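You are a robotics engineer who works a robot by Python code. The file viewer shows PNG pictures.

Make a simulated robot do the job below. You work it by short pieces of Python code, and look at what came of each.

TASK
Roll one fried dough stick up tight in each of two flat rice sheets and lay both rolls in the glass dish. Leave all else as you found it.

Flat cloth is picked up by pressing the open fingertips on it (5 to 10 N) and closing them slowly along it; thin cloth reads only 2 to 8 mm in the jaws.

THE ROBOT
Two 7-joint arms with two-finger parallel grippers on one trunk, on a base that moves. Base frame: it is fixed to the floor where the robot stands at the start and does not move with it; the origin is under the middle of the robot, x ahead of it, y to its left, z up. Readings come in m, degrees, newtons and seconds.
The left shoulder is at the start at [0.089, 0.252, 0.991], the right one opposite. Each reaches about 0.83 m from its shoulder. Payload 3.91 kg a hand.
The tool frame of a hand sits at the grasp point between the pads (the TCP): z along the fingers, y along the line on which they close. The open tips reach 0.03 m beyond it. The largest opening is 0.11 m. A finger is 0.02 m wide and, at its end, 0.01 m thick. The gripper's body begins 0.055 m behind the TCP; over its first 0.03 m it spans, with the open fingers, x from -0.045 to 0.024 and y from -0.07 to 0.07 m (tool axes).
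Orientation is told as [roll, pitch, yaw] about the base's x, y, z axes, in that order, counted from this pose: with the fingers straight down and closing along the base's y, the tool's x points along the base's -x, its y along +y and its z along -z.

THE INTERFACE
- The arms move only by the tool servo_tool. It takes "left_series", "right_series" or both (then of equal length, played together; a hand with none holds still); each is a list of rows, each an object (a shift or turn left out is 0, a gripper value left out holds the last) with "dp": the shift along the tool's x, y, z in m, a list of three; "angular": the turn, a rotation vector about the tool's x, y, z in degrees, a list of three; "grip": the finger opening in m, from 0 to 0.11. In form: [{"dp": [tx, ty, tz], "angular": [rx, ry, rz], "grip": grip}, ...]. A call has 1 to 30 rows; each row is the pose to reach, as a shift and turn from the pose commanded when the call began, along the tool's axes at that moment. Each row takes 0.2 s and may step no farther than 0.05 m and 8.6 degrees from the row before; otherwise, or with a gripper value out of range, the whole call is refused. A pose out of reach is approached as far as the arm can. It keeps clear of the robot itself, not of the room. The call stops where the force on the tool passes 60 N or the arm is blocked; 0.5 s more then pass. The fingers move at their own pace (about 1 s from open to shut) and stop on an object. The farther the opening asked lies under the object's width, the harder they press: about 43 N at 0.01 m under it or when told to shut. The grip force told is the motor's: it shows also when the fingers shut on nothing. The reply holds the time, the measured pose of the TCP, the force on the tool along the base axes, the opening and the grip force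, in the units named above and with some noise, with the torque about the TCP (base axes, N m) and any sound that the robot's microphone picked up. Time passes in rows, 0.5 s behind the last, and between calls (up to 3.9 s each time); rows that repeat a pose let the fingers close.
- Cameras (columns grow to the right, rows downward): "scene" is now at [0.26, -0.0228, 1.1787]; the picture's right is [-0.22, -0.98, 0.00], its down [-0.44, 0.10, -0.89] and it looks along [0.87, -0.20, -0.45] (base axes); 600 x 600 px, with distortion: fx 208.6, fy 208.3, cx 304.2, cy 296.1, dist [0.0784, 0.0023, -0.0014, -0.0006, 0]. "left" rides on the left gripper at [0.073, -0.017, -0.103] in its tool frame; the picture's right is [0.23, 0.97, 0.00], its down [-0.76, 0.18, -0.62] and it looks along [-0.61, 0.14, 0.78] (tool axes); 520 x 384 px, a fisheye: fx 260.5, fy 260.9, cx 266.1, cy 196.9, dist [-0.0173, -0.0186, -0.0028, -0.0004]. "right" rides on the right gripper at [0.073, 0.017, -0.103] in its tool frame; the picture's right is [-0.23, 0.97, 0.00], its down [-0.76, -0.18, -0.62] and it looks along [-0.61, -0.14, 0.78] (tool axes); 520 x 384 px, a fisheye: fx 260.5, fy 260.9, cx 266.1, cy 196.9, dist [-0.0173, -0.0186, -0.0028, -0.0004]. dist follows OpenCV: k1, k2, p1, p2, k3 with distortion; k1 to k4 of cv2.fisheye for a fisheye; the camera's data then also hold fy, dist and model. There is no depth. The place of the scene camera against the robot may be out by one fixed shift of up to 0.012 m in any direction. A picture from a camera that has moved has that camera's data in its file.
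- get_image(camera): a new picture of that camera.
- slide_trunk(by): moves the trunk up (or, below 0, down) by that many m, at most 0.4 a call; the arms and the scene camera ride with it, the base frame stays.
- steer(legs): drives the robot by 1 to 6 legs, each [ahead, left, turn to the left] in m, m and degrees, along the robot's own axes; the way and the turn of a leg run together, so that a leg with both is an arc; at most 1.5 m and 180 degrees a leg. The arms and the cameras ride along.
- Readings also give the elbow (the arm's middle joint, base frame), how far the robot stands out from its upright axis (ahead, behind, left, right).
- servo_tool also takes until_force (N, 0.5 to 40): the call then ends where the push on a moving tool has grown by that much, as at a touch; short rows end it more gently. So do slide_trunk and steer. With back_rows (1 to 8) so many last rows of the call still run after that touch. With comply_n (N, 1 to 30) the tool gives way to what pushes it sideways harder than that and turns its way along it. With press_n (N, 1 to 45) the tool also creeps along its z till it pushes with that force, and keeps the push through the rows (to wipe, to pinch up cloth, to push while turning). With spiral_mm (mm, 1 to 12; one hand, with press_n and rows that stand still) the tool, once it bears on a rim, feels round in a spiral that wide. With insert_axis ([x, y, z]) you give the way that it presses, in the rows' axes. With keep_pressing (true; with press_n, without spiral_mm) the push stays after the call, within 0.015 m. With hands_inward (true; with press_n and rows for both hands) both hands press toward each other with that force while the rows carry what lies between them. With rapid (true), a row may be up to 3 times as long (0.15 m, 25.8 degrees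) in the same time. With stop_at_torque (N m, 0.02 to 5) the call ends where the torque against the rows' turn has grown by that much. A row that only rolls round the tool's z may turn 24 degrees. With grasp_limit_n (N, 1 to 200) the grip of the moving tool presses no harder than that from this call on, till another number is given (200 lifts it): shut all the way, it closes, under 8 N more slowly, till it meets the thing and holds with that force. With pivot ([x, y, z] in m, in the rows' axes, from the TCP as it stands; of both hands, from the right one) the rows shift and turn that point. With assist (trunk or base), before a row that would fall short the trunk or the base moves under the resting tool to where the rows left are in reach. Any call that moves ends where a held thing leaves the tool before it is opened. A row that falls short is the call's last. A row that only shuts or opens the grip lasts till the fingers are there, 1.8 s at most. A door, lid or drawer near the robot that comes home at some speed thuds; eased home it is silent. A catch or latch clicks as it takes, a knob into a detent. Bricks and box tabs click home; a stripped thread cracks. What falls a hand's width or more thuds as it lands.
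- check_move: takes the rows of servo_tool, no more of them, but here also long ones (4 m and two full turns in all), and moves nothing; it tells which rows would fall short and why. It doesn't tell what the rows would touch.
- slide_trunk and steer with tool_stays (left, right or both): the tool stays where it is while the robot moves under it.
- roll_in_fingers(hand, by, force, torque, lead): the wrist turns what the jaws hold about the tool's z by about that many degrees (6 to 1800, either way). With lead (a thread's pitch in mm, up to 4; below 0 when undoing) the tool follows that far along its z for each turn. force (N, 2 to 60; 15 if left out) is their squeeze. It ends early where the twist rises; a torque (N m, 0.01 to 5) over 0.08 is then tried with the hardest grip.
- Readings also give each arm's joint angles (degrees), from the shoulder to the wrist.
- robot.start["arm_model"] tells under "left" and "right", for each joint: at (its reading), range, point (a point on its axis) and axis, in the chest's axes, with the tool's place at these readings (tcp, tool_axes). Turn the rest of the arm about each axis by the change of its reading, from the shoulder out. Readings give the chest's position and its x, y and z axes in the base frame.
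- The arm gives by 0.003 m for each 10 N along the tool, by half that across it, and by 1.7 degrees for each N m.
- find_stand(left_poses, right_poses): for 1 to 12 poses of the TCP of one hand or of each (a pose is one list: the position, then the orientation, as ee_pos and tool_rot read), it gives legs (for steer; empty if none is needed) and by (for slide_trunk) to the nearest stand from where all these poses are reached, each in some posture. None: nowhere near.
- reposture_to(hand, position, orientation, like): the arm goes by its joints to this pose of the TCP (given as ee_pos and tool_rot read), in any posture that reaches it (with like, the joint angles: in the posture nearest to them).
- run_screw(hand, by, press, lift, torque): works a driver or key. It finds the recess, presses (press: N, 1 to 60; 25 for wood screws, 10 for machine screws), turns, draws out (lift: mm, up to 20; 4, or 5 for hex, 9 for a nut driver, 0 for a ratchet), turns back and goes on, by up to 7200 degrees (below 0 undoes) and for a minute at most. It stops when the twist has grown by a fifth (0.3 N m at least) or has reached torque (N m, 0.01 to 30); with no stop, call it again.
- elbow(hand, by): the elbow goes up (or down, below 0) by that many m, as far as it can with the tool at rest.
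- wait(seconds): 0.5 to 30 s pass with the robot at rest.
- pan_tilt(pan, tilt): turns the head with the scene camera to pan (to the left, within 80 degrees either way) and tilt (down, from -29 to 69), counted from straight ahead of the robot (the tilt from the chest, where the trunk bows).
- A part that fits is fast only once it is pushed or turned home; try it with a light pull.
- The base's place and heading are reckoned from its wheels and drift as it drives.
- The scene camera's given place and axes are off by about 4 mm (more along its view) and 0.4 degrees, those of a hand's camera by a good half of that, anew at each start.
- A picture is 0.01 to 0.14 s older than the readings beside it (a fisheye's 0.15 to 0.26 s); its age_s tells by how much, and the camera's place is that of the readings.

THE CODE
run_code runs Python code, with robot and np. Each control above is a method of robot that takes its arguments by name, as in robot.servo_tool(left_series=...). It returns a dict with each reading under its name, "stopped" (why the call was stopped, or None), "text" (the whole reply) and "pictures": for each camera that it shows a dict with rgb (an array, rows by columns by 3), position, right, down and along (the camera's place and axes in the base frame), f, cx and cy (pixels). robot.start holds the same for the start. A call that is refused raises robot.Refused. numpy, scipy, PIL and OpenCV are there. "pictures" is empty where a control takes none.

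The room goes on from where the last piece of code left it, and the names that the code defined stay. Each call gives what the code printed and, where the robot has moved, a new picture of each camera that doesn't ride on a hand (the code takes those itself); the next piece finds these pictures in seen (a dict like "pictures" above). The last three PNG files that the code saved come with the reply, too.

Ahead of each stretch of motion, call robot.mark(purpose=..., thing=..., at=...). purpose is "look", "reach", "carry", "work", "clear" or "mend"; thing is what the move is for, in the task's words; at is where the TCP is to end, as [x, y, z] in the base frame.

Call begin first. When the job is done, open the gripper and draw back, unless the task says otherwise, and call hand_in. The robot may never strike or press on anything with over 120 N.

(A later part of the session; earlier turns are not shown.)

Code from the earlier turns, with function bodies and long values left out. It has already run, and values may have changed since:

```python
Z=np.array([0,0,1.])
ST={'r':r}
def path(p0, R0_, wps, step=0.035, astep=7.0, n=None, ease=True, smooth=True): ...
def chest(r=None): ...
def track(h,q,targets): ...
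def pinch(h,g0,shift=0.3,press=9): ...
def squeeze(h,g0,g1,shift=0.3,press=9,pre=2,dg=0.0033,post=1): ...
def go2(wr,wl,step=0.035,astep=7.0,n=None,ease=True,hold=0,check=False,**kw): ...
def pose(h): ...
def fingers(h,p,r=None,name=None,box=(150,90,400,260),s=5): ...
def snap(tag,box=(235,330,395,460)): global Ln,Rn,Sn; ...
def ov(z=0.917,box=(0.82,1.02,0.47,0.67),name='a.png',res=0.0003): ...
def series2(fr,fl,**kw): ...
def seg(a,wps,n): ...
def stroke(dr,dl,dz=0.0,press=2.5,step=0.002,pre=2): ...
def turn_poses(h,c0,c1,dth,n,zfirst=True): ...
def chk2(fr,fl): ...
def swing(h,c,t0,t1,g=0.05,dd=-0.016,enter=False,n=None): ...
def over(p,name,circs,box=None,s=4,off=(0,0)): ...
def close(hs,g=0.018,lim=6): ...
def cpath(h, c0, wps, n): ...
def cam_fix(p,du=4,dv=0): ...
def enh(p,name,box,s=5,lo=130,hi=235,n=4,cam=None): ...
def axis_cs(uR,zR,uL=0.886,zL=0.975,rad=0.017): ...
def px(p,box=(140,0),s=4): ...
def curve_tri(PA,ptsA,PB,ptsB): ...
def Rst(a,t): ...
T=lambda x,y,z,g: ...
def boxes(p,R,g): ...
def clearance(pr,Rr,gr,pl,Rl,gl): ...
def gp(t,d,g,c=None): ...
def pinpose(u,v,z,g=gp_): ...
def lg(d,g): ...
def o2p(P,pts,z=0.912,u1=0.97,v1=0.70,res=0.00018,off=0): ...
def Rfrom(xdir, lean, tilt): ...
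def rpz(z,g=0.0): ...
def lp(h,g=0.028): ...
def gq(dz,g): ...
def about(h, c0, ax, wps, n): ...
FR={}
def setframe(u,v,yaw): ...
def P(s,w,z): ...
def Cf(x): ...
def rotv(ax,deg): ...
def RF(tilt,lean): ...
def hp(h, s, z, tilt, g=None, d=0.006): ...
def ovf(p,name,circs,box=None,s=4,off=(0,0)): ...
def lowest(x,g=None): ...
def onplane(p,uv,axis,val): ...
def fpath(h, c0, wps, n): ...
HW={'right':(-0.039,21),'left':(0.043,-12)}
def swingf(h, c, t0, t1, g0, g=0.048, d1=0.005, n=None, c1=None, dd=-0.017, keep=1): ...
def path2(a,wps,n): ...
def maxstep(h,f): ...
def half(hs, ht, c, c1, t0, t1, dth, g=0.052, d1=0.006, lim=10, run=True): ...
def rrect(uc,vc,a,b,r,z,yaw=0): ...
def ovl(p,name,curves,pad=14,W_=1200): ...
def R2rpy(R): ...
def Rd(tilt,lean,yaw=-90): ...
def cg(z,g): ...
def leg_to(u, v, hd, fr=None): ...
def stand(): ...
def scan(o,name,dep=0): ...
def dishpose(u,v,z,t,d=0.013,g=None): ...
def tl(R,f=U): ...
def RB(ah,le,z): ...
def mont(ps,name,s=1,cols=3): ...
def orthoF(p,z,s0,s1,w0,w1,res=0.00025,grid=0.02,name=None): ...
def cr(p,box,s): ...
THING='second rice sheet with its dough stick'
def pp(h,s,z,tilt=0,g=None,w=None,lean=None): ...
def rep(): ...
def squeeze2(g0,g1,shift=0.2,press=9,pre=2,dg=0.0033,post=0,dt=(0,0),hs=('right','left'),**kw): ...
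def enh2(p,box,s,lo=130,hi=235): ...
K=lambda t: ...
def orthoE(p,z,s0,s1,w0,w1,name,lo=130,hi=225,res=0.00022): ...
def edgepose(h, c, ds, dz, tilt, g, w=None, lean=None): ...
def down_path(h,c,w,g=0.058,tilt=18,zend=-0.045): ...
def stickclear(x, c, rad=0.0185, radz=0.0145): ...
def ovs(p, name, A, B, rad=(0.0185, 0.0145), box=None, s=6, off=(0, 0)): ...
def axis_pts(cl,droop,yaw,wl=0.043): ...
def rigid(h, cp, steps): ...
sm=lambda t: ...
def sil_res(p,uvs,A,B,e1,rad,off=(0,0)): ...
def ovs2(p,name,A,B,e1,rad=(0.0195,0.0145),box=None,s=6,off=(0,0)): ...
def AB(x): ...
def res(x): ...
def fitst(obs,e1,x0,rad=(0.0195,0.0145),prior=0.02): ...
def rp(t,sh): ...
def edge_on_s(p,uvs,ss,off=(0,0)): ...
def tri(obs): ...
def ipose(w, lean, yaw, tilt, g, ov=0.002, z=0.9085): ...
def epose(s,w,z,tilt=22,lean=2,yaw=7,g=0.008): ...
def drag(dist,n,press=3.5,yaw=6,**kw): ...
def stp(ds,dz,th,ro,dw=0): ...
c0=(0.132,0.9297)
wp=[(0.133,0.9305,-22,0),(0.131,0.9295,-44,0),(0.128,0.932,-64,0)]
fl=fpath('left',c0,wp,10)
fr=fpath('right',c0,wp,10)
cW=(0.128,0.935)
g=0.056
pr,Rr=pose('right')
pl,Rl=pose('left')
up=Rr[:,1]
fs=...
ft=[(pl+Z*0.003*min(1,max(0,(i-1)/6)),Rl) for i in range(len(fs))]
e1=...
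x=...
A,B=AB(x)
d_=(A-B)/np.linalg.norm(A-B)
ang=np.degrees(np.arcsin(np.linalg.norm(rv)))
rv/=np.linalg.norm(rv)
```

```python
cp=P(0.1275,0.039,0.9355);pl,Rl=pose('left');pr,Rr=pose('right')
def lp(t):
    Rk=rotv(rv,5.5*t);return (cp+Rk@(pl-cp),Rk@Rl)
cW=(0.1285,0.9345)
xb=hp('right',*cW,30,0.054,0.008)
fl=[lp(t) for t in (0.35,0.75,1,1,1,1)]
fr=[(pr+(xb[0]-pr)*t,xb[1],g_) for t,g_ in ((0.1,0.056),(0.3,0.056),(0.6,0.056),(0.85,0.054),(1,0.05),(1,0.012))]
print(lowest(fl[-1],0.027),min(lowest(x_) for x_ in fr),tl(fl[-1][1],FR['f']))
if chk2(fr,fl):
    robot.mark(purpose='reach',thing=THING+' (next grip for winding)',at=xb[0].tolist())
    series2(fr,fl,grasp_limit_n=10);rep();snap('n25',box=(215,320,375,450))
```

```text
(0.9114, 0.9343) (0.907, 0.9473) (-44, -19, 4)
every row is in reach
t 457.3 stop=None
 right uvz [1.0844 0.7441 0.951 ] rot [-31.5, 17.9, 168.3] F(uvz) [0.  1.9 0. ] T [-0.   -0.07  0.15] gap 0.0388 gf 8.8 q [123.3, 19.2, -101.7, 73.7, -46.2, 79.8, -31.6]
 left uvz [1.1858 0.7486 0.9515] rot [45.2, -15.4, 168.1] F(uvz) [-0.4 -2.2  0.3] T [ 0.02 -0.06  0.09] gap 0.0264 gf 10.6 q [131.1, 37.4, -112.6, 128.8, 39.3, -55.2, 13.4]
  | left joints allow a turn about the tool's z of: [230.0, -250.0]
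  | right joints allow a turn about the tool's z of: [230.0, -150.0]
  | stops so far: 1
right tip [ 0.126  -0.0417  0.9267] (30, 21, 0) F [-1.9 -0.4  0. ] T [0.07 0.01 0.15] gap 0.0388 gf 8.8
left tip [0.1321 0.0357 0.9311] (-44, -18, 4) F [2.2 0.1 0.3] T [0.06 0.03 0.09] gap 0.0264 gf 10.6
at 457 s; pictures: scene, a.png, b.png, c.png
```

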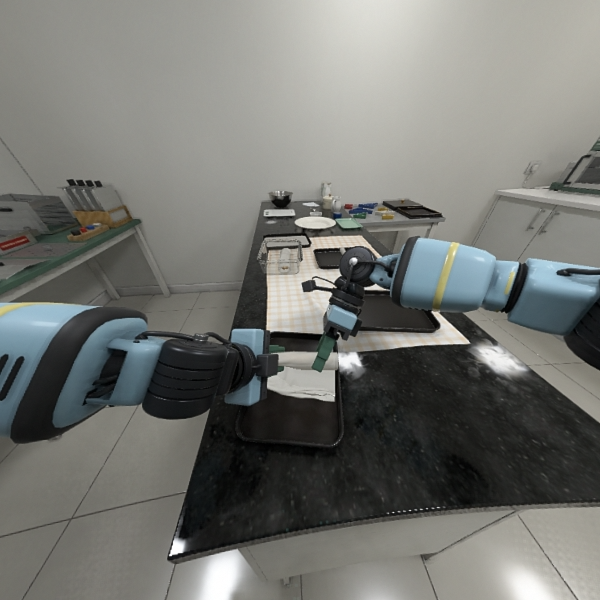

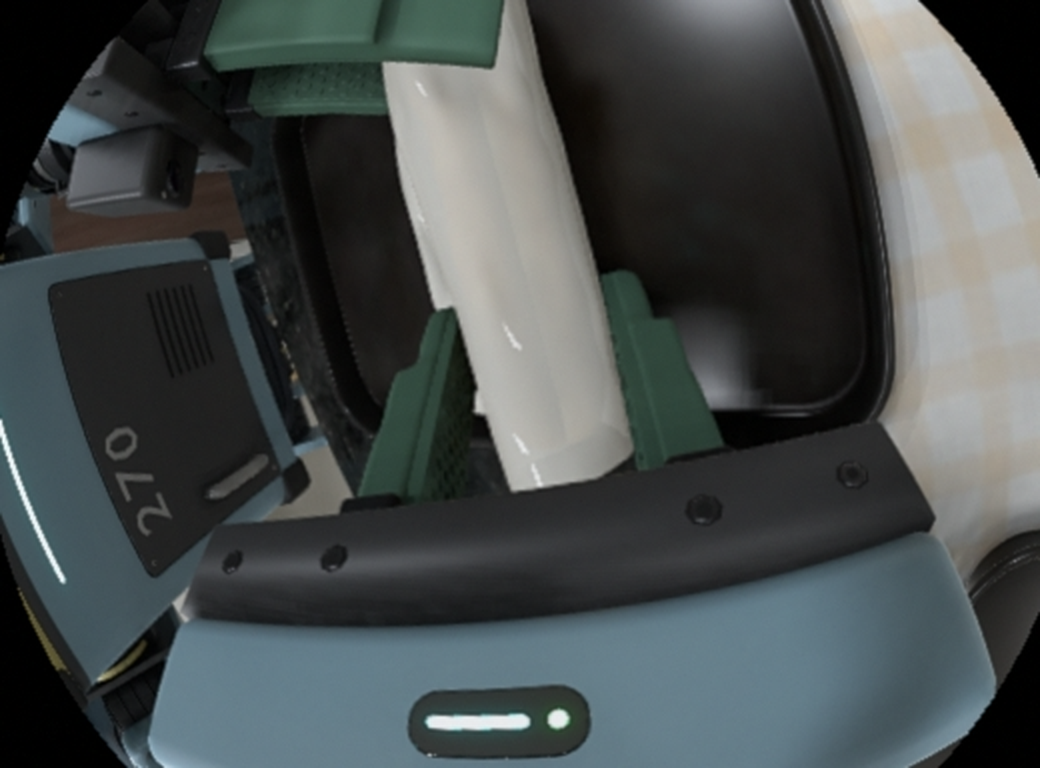

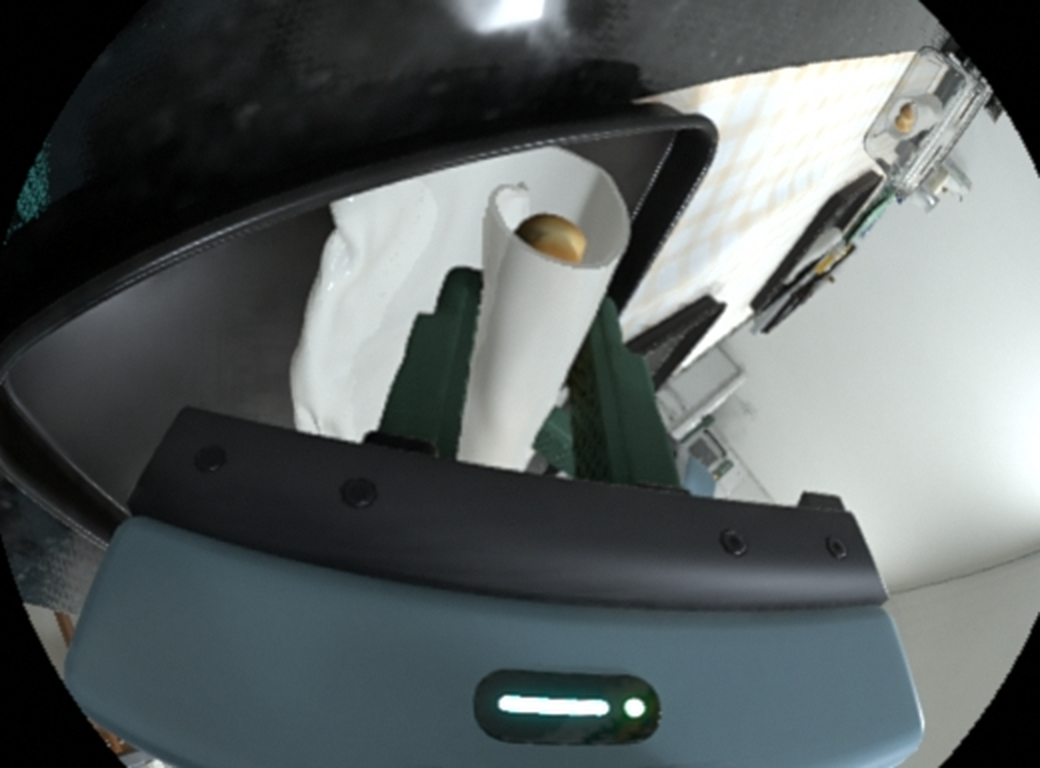

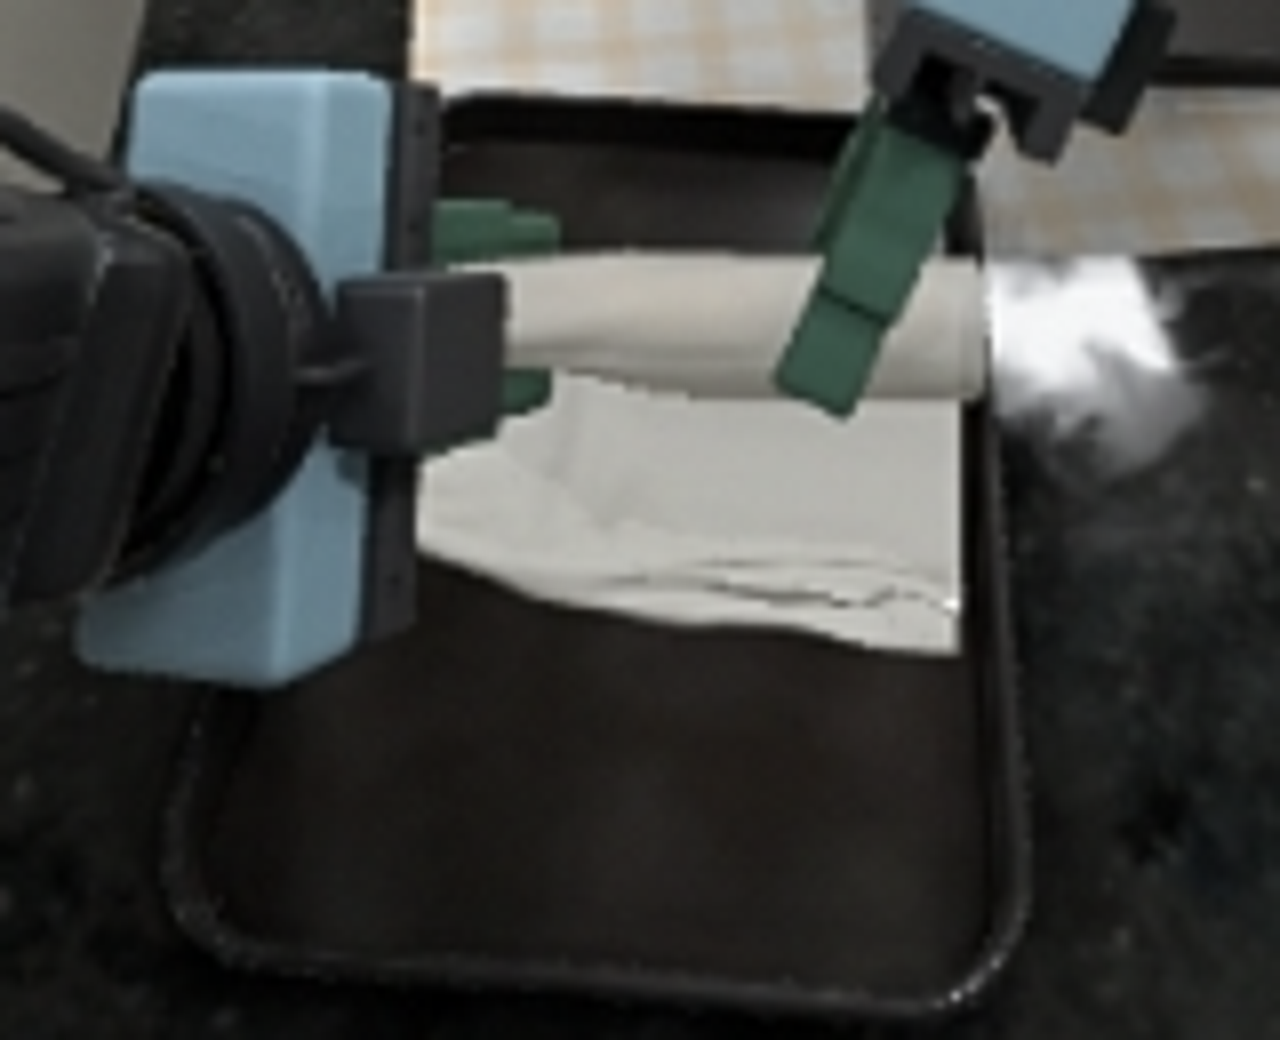

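```python
def stroke(hs,ht,c,c1,t1,dth,zmid,g=0.056,dend=-0.017,gt=0.039,n=13,dw=0,run=True):
    ps,Rs=pose(hs);up=Rs[:,1];t0=tl(Rs,FR['f'])[0];g0=ST['r'][hs+'_finger_gap']
    ft=[pose(ht)]*2+fpath(ht,c,[((c[0]*2+c1[0])/3,(c[1]+2*zmid)/3,dth*0.27,dw*0.3),((c[0]+c1[0])/2,zmid,dth*0.5,dw*0.5),((c[0]+2*c1[0])/3,(c1[1]+2*zmid)/3,dth*0.73,dw*0.7),(c1[0],c1[1],dth,dw)],n-2)
    ts=np.linspace(t0+5,t1,n-2);u=np.linspace(0,1,n-2)
    ds=np.interp(u,[0,0.15,0.8,1],[-0.016,-0.021,-0.021,dend])
    fs=[(ps+up*0.0045,Rs,min(g,g0+0.014)),(ps+up*max(0.004,(g-g0)/2-0.009)-0.012*Rs[:,2],Rs,g)]+[hp(hs,c[0]+(c1[0]-c[0])*a_,c[1]+(c1[1]-c[1])*a_,t,g,d_) for t,d_,a_ in zip(ts,ds,u)]
    fr,fl=(fs,ft) if hs=='right' else (ft,fs)
    gs=lambda x_:x_[2] if len(x_)>2 and x_[2] else gt
    cl=[float(clearance(a_[0],a_[1],gs(a_),b_[0],b_[1],gs(b_))[0]) for a_,b_ in zip(fr,fl)]
    lo=[lowest(x_,gs(x_)) for x_ in fs+ft]
    print('clear',min(cl),'low',min(x_[0] for x_ in lo),min(x_[1] for x_ in lo),maxstep(hs,fs),maxstep(ht,ft))
    ok=chk2(fr,fl) and min(cl)>0.006 and min(x_[0] for x_ in lo)>0.904 and min(x_[1] for x_ in lo)>0.92 and max(maxstep(hs,fs)[1],maxstep(ht,ft)[1])<8.55
    if ok and run:
        robot.mark(purpose='work',thing=THING+' (wind it up)',at=ft[-1][0].tolist())
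        series2(fr,fl);rep()
    return ok
cX=(0.121,0.935)
if stroke('left','right',cW,cX,30,-70,0.9275):
    snap('n26',box=(215,320,375,450))
```

```text
clear 0.0165 low 0.908 0.9334 [0.012 6.959] [3.000e-03 7.933e+00]
every row is in reach
t 460.4 stop=None
 right uvz [1.0918 0.7736 0.9529] rot [42.0, 15.7, -167.5] F(uvz) [ 0.3  0.1 -1.3] T [ 0.02  0.01 -0.01] gap 0.036 gf 11.0 q [141.1, 23.1, -119.5, 126.6, -135.1, 57.7, 31.5]
 left uvz [1.1842 0.7149 0.9744] rot [-31.2, -12.4, -174.1] F(uvz) [-0.4 -0.5  0.3] T [-0.03  0.01  0.  ] gap 0.0553 gf 0.1 q [126.2, 15.0, -103.1, 63.0, 132.7, -96.8, -45.1]
  | left joints allow a turn about the tool's z of: [130.0, -230.0]
  | right joints allow a turn about the tool's z of: [210.0, -240.0]
  | stops so far: 1
right tip [ 0.1276 -0.0414  0.9314] (-40, 21, 0) F [-0.2  0.3 -1.3] T [-0.01  0.02 -0.01] gap 0.036 gf 11.0
left tip [0.1307 0.0441 0.9493] (30, -14, 0) F [ 0.6 -0.3  0.3] T [ 0.   -0.03  0.  ] gap 0.0553 gf 0.1
at 460 s; pictures: scene, a.png, b.png, c.png
```

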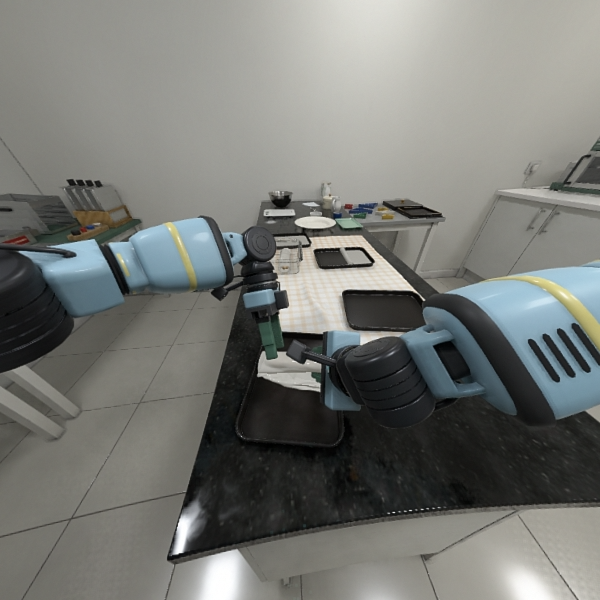

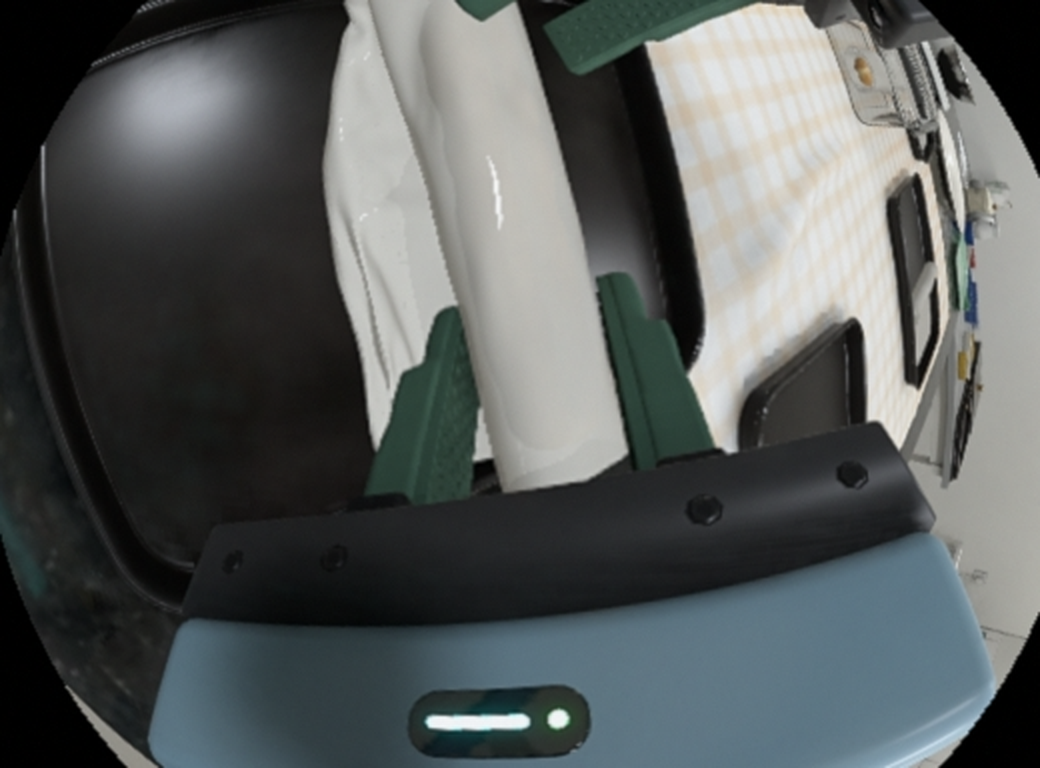

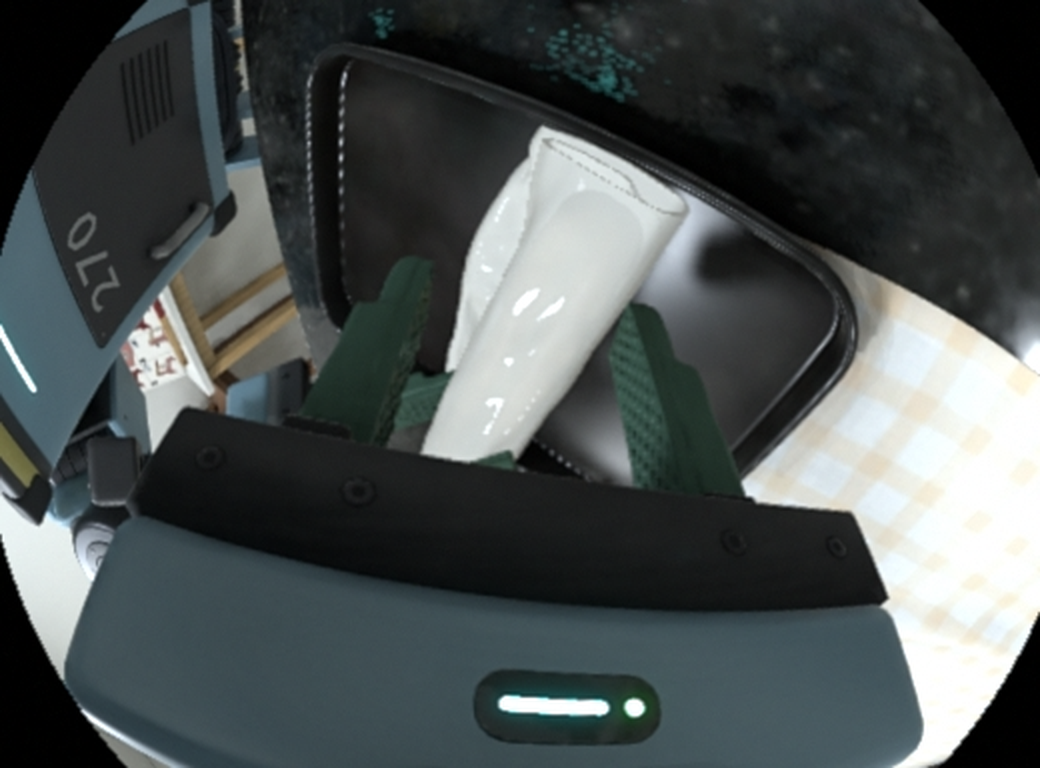

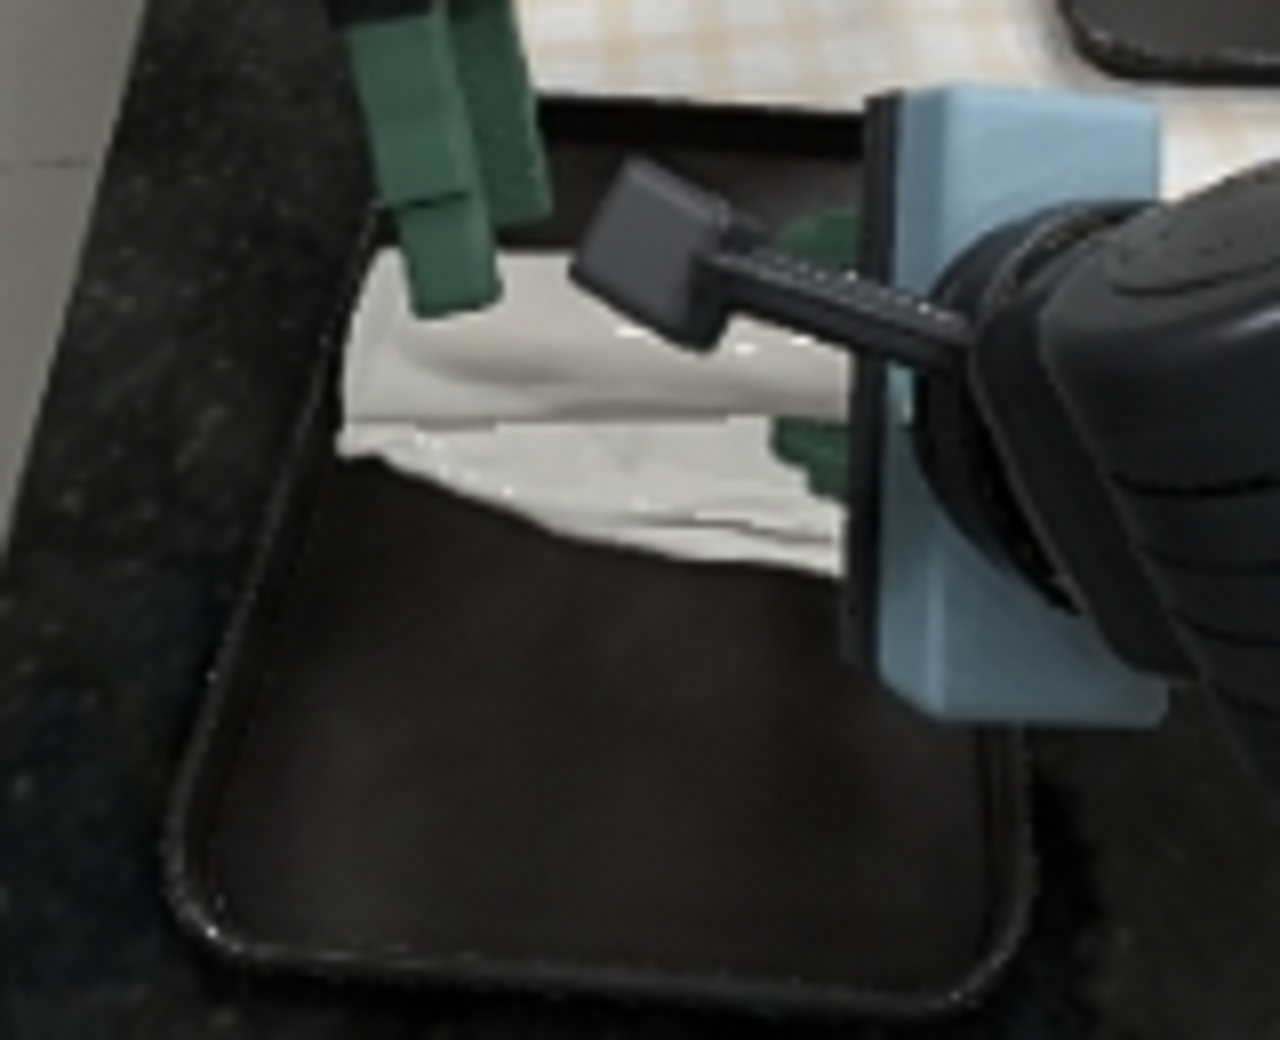

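```python
enh(Ln,'a.png',(210,50,360,240),s=6,lo=130,hi=240)
enh(Rn,'b.png',(150,0,330,250),s=4,lo=110,hi=220)
e1=pose('right')[1][:,1].copy()
x=fitst([(Rn,[(262,5),(280,80),(295,130),(312,220)],(0,0),1),(Sn,[(215+380/8,320+252/8),(215+550/8,320+252/8)],(0,-2.5),0.6),(Ln,[(318,152),(290,190),(260,228),(240,168),(225,195),(213,225)],(0,0),1)],e1,[0.127,0.925,0.121,0.935],rad=(0.02,0.0155),prior=0.1)
A,B=AB(x);print(Cf(A),Cf(B))
ovs2(Ln,'c.png',A,B,e1,rad=(0.02,0.0155),box=(210,50,360,240),s=6)
```

```text
[0.1327 0.9194 0.1197 0.9393] [ 2.1 -0.4  0.7 -1.  -3.2 -2.2  1.1  2.2  2.6  2.9  2.7 -1.1  0.6 -0.6
 -0.1  0.4]
[0.1387 0.0815 0.9101] [ 0.1138 -0.0781  0.9485]
at 460 s; pictures: a.png, b.png, c.png
```

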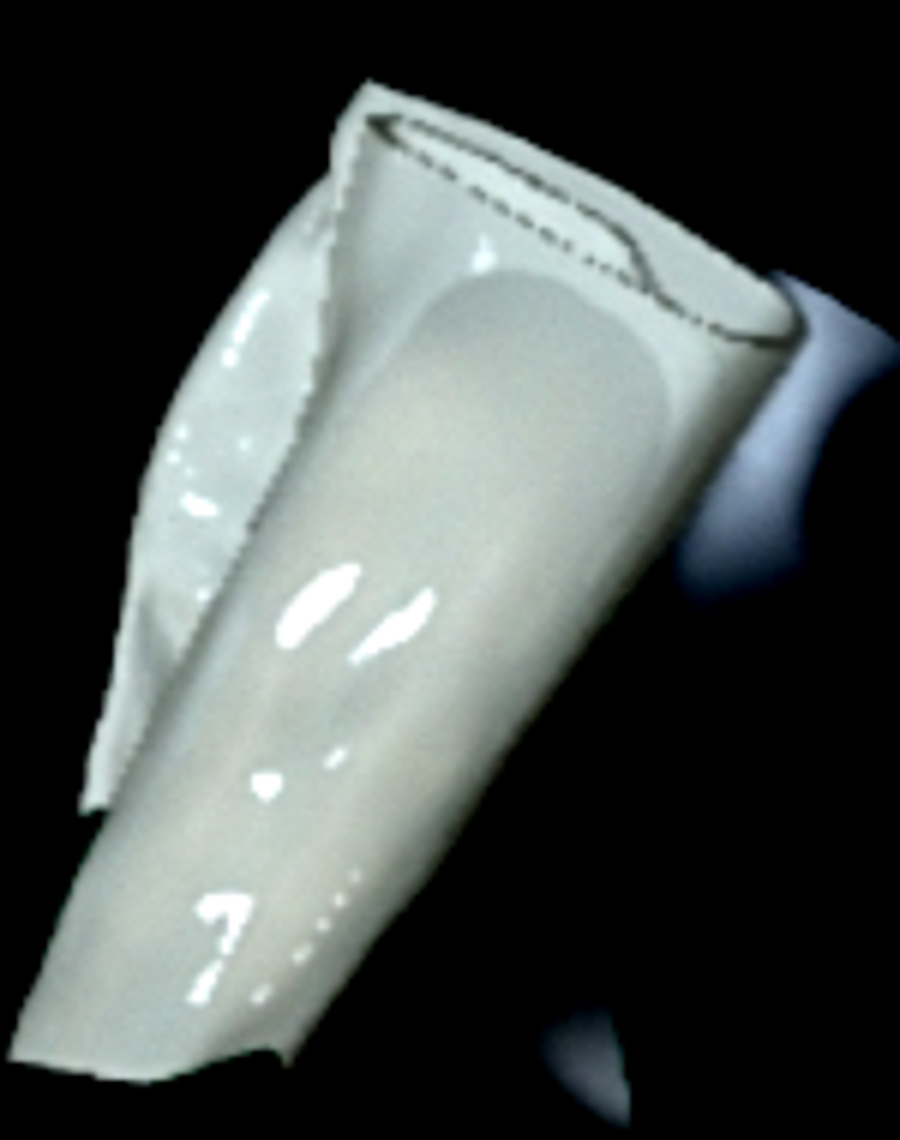

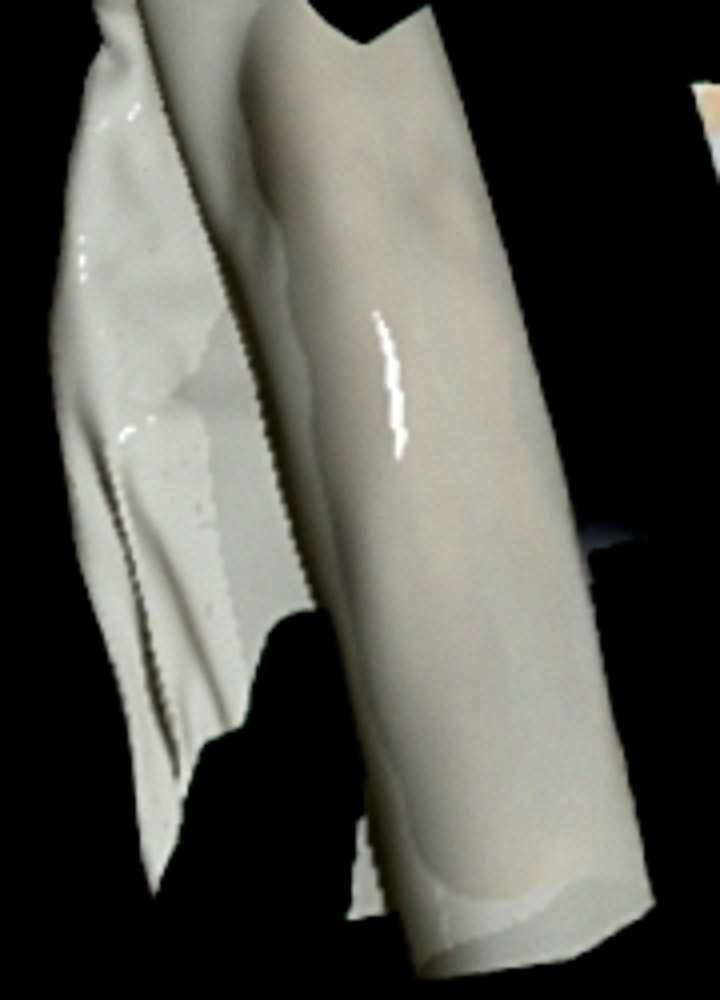

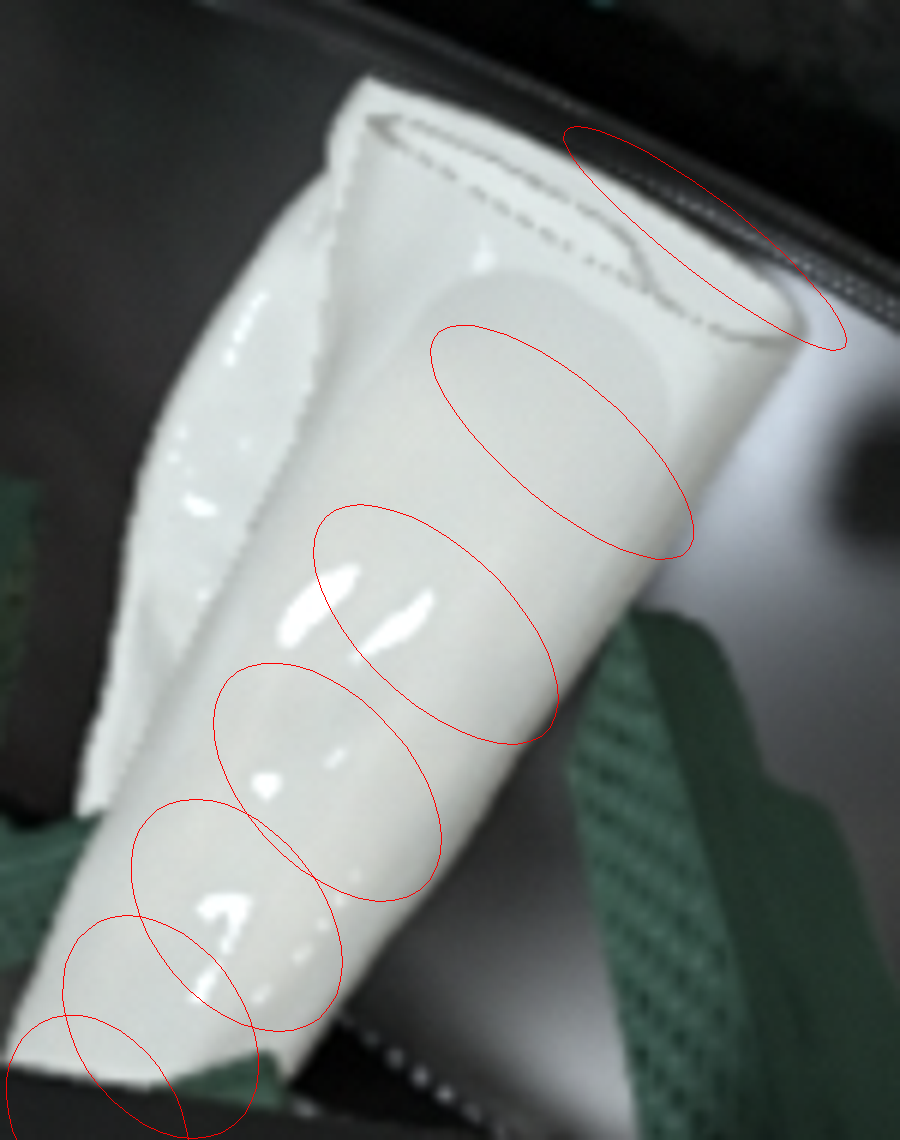

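```python
for nm,uv in [('end',(210+560/6,50+275/6)),('rear',(210+395/6,50+350/6)),('front',(210+668/6,50+410/6)),('rear2',(210+290/6,50+490/6)),('front2',(210+590/6,50+600/6)),('sheet rear',(210+370/6,50+120/6)),('sheet front',(210+803/6,50+325/6))]:
    print(nm,[onplane(Ln,uv,'z',z_).tolist() for z_ in (0.915,0.925,0.93)])
for nm,uv in [('rear',(150+243/4,80/4)),('top',(150+450/4,80/4)),('rear2',(150+312/4,400/4)),('top2',(150+545/4,400/4))]:
    print('R',nm,[onplane(Rn,uv,'z',z_).tolist() for z_ in (0.915,0.925,0.935)])
```

```text
end [[0.128, 0.0709, 0.915], [0.1312, 0.0764, 0.925], [0.1328, 0.0791, 0.93]]
rear [[0.1129, 0.0523, 0.915], [0.1172, 0.0591, 0.925], [0.1193, 0.0625, 0.93]]
front [[0.144, 0.0631, 0.915], [0.146, 0.0691, 0.925], [0.147, 0.0721, 0.93]]
rear2 [[0.1047, 0.0262, 0.915], [0.1096, 0.0349, 0.925], [0.112, 0.0392, 0.93]]
front2 [[0.1448, 0.0358, 0.915], [0.1467, 0.0438, 0.925], [0.1477, 0.0478, 0.93]]
sheet rear [[0.1025, 0.0774, 0.915], [0.1076, 0.0824, 0.925], [0.1101, 0.0849, 0.93]]
sheet front [[0.1528, 0.0797, 0.915], [0.1542, 0.0845, 0.925], [0.1548, 0.0869, 0.93]]
R rear [[0.1206, 0.0538, 0.915], [0.1152, 0.0487, 0.925], [0.1099, 0.0436, 0.935]]
R top [[0.1614, 0.0541, 0.915], [0.1532, 0.049, 0.925], [0.145, 0.0439, 0.935]]
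R rear2 [[0.1202, -0.0027, 0.915], [0.1149, -0.0039, 0.925], [0.1096, -0.005, 0.935]]
R top2 [[0.1654, -0.0093, 0.915], [0.1569, -0.01, 0.925], [0.1484, -0.0106, 0.935]]
at 460 s; pictures: none, as the robot has not moved
```

```python
A_,B_=P(0.130,0.039,0.924),P(0.121,-0.043,0.935)
d_=(A_-B_)/np.linalg.norm(A_-B_);rv=np.cross(d_,FR['a']);ang=np.degrees(np.arcsin(np.linalg.norm(rv)));rv/=np.linalg.norm(rv);print(ang)
pr,Rr=pose('right');pl,Rl=pose('left')
def rp(t):
    Rk=rotv(rv,9*t);return (B_+Z*0.001*t+Rk@(pr-B_),Rk@Rr)
fr=[rp(t) for t in (0.2,0.55,0.85,1)]
print(lowest(fr[-1],0.036),tl(fr[-1][1],FR['f']))
if lowest(fr[-1],0.036)[1]>0.9195 and chk2(fr,None):
    robot.mark(purpose='work',thing=THING+' (level it for the other hand)',at=fr[-1][0].tolist())
    series2(fr,None);rep();snap('n27',box=(215,320,375,450))
    A,B=AB([0.122,0.935,0.121,0.936]);ovs2(Ln,'a.png',A,B,e1,rad=(0.02,0.0155),box=(200,50,360,240),s=5)
```

```text
9.833114266227398
(0.9109, 0.9269) (-40, 30, 0)
every row is in reach
t 461.6 stop=None
 right uvz [1.089  0.7722 0.9517] rot [44.2, 22.4, -161.4] F(uvz) [-0.2 -0.2 -1.3] T [0.06 0.05 0.02] gap 0.0355 gf 9.0 q [138.7, 29.3, -119.9, 128.2, -143.7, 49.4, 31.4]
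 left uvz [1.1842 0.7145 0.974 ] rot [-31.1, -12.3, -173.9] F(uvz) [-0.3 -0.9  0.2] T [-0.02  0.01 -0.01] gap 0.0553 gf 0.1 q [127.0, 14.9, -104.5, 63.1, 133.7, -96.2, -45.5]
  | right joints allow a turn about the tool's z of: [220.0, -240.0]
  | stops so far: 1
right tip [ 0.1285 -0.0396  0.9318] (-40, 29, -1) F [ 0.2 -0.2 -1.3] T [-0.06  0.05  0.02] gap 0.0355 gf 9.0
left tip [0.1312 0.0442 0.9489] (30, -14, 0) F [ 0.9 -0.1  0.2] T [-0.01 -0.02 -0.01] gap 0.0553 gf 0.1
at 462 s; pictures: scene, b.png, c.png, a.png
```

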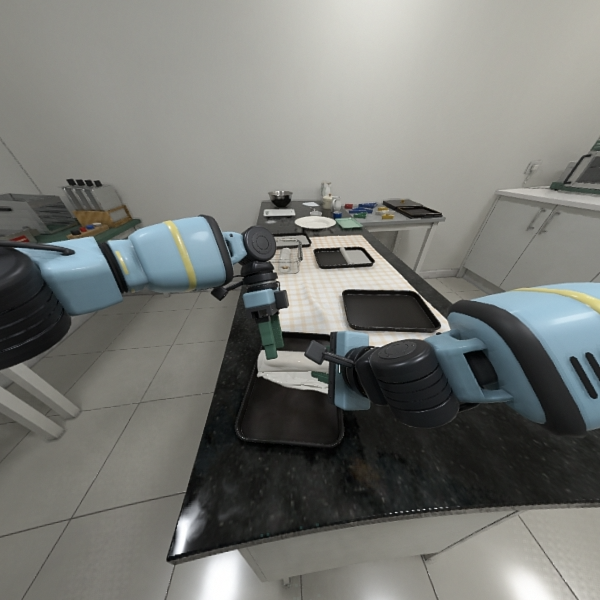

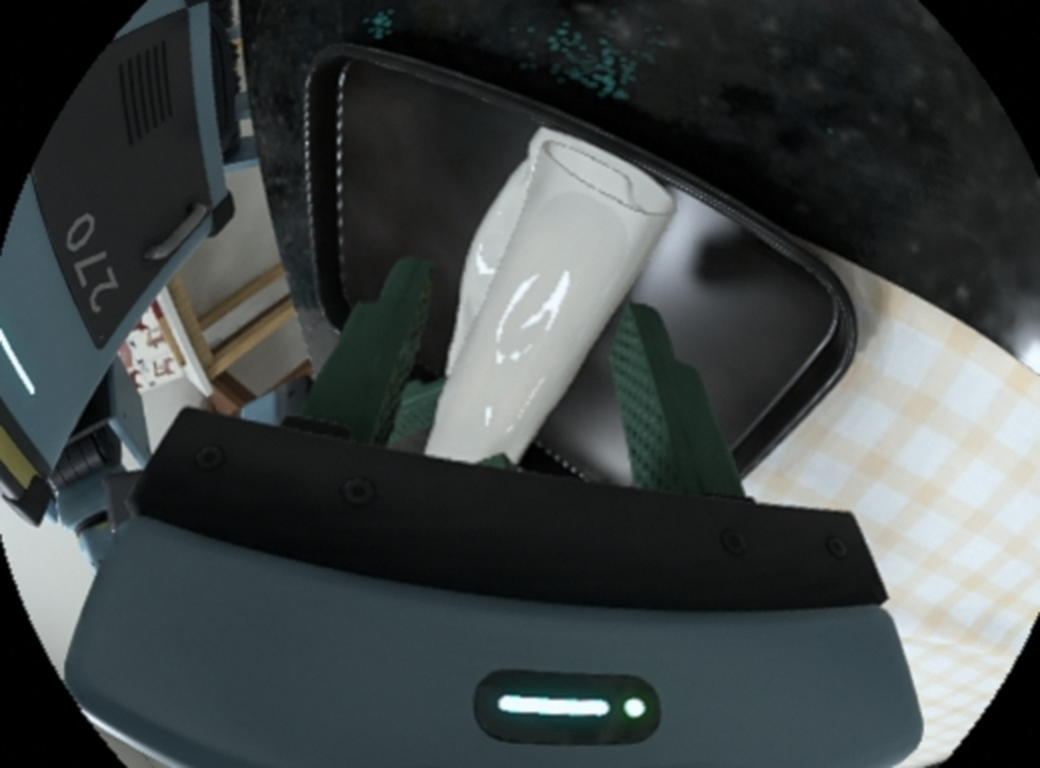

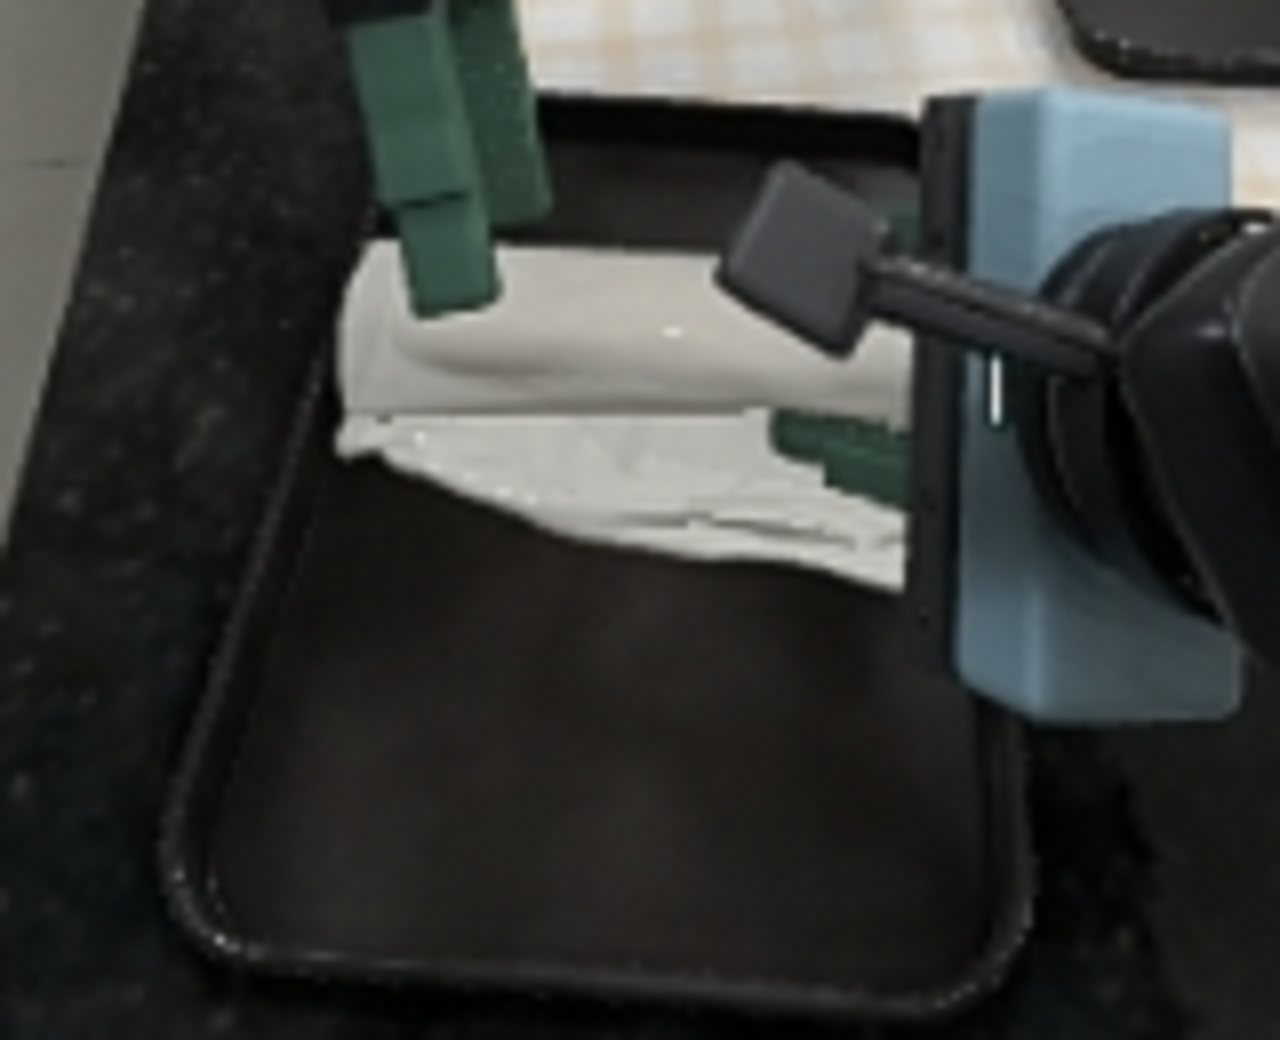

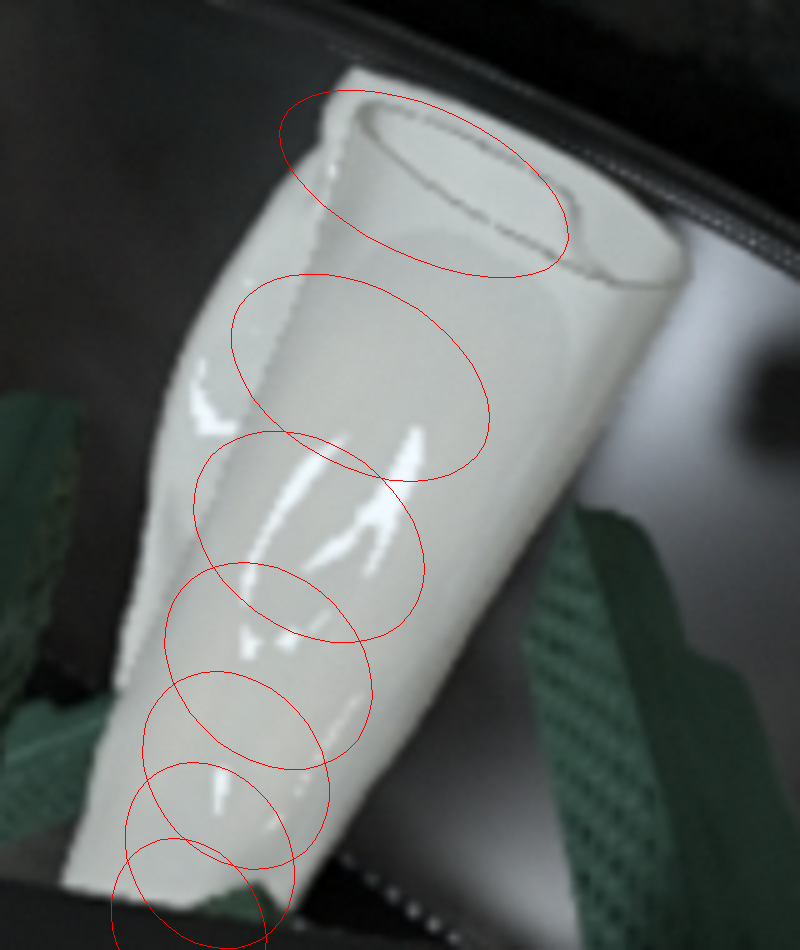

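```python
cL=(0.127,0.9292);HW['left']=(0.042,-14)
pl,Rl=pose('left');pr,Rr=pose('right')
xb=hp('left',*cL,22,0.058,0.007)
fl=path(pl,Rl,[hp('left',*cL,25,0.058,-0.010),xb],n=4,ease=False)+[(xb[0],xb[1],0.012)]
print([lowest(x_) for x_ in fl],[float(clearance(pr,Rr,0.036,*x_)[0]) for x_ in fl],maxstep('left',fl))
if chk2(None,fl):
    robot.mark(purpose='reach',thing=THING+' (next grip for winding)',at=xb[0].tolist())
    series2(None,fl,grasp_limit_n=10);rep();snap('n28',box=(215,320,375,450))
```

```text
[(0.9255, 0.9806), (0.9215, 0.9791), (0.9156, 0.9754), (0.9059, 0.9676), (0.9145, 0.9676)] [0.0672, 0.0646, 0.0622, 0.0592, 0.0592] [0.013 2.208]
every row is in reach
t 464.9 stop=None
 right uvz [1.0888 0.7725 0.9518] rot [44.0, 22.4, -161.1] F(uvz) [-0.3  1.1 -1.2] T [0.02 0.04 0.11] gap 0.0354 gf 8.3 q [138.9, 29.4, -120.0, 128.1, -143.3, 49.0, 30.9]
 left uvz [1.1828 0.7278 0.9495] rot [-22.4, -12.7, -176.2] F(uvz) [0.4 0.3 0.9] T [-0.02  0.02 -0.05] gap 0.0398 gf 9.5 q [127.3, 19.6, -104.7, 75.9, 126.7, -85.2, -41.7]
  | left joints allow a turn about the tool's z of: [140.0, -230.0]
  | stops so far: 1
right tip [ 0.1281 -0.0398  0.9318] (-40, 30, 0) F [-1.  -0.5 -1.2] T [-0.04  0.01  0.11] gap 0.0354 gf 8.3
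left tip [0.1224 0.0401 0.9224] (22, -14, 0) F [-0.4  0.3  0.9] T [-0.02 -0.02 -0.05] gap 0.0398 gf 9.5
at 465 s; pictures: scene, a.png, b.png, c.png
```

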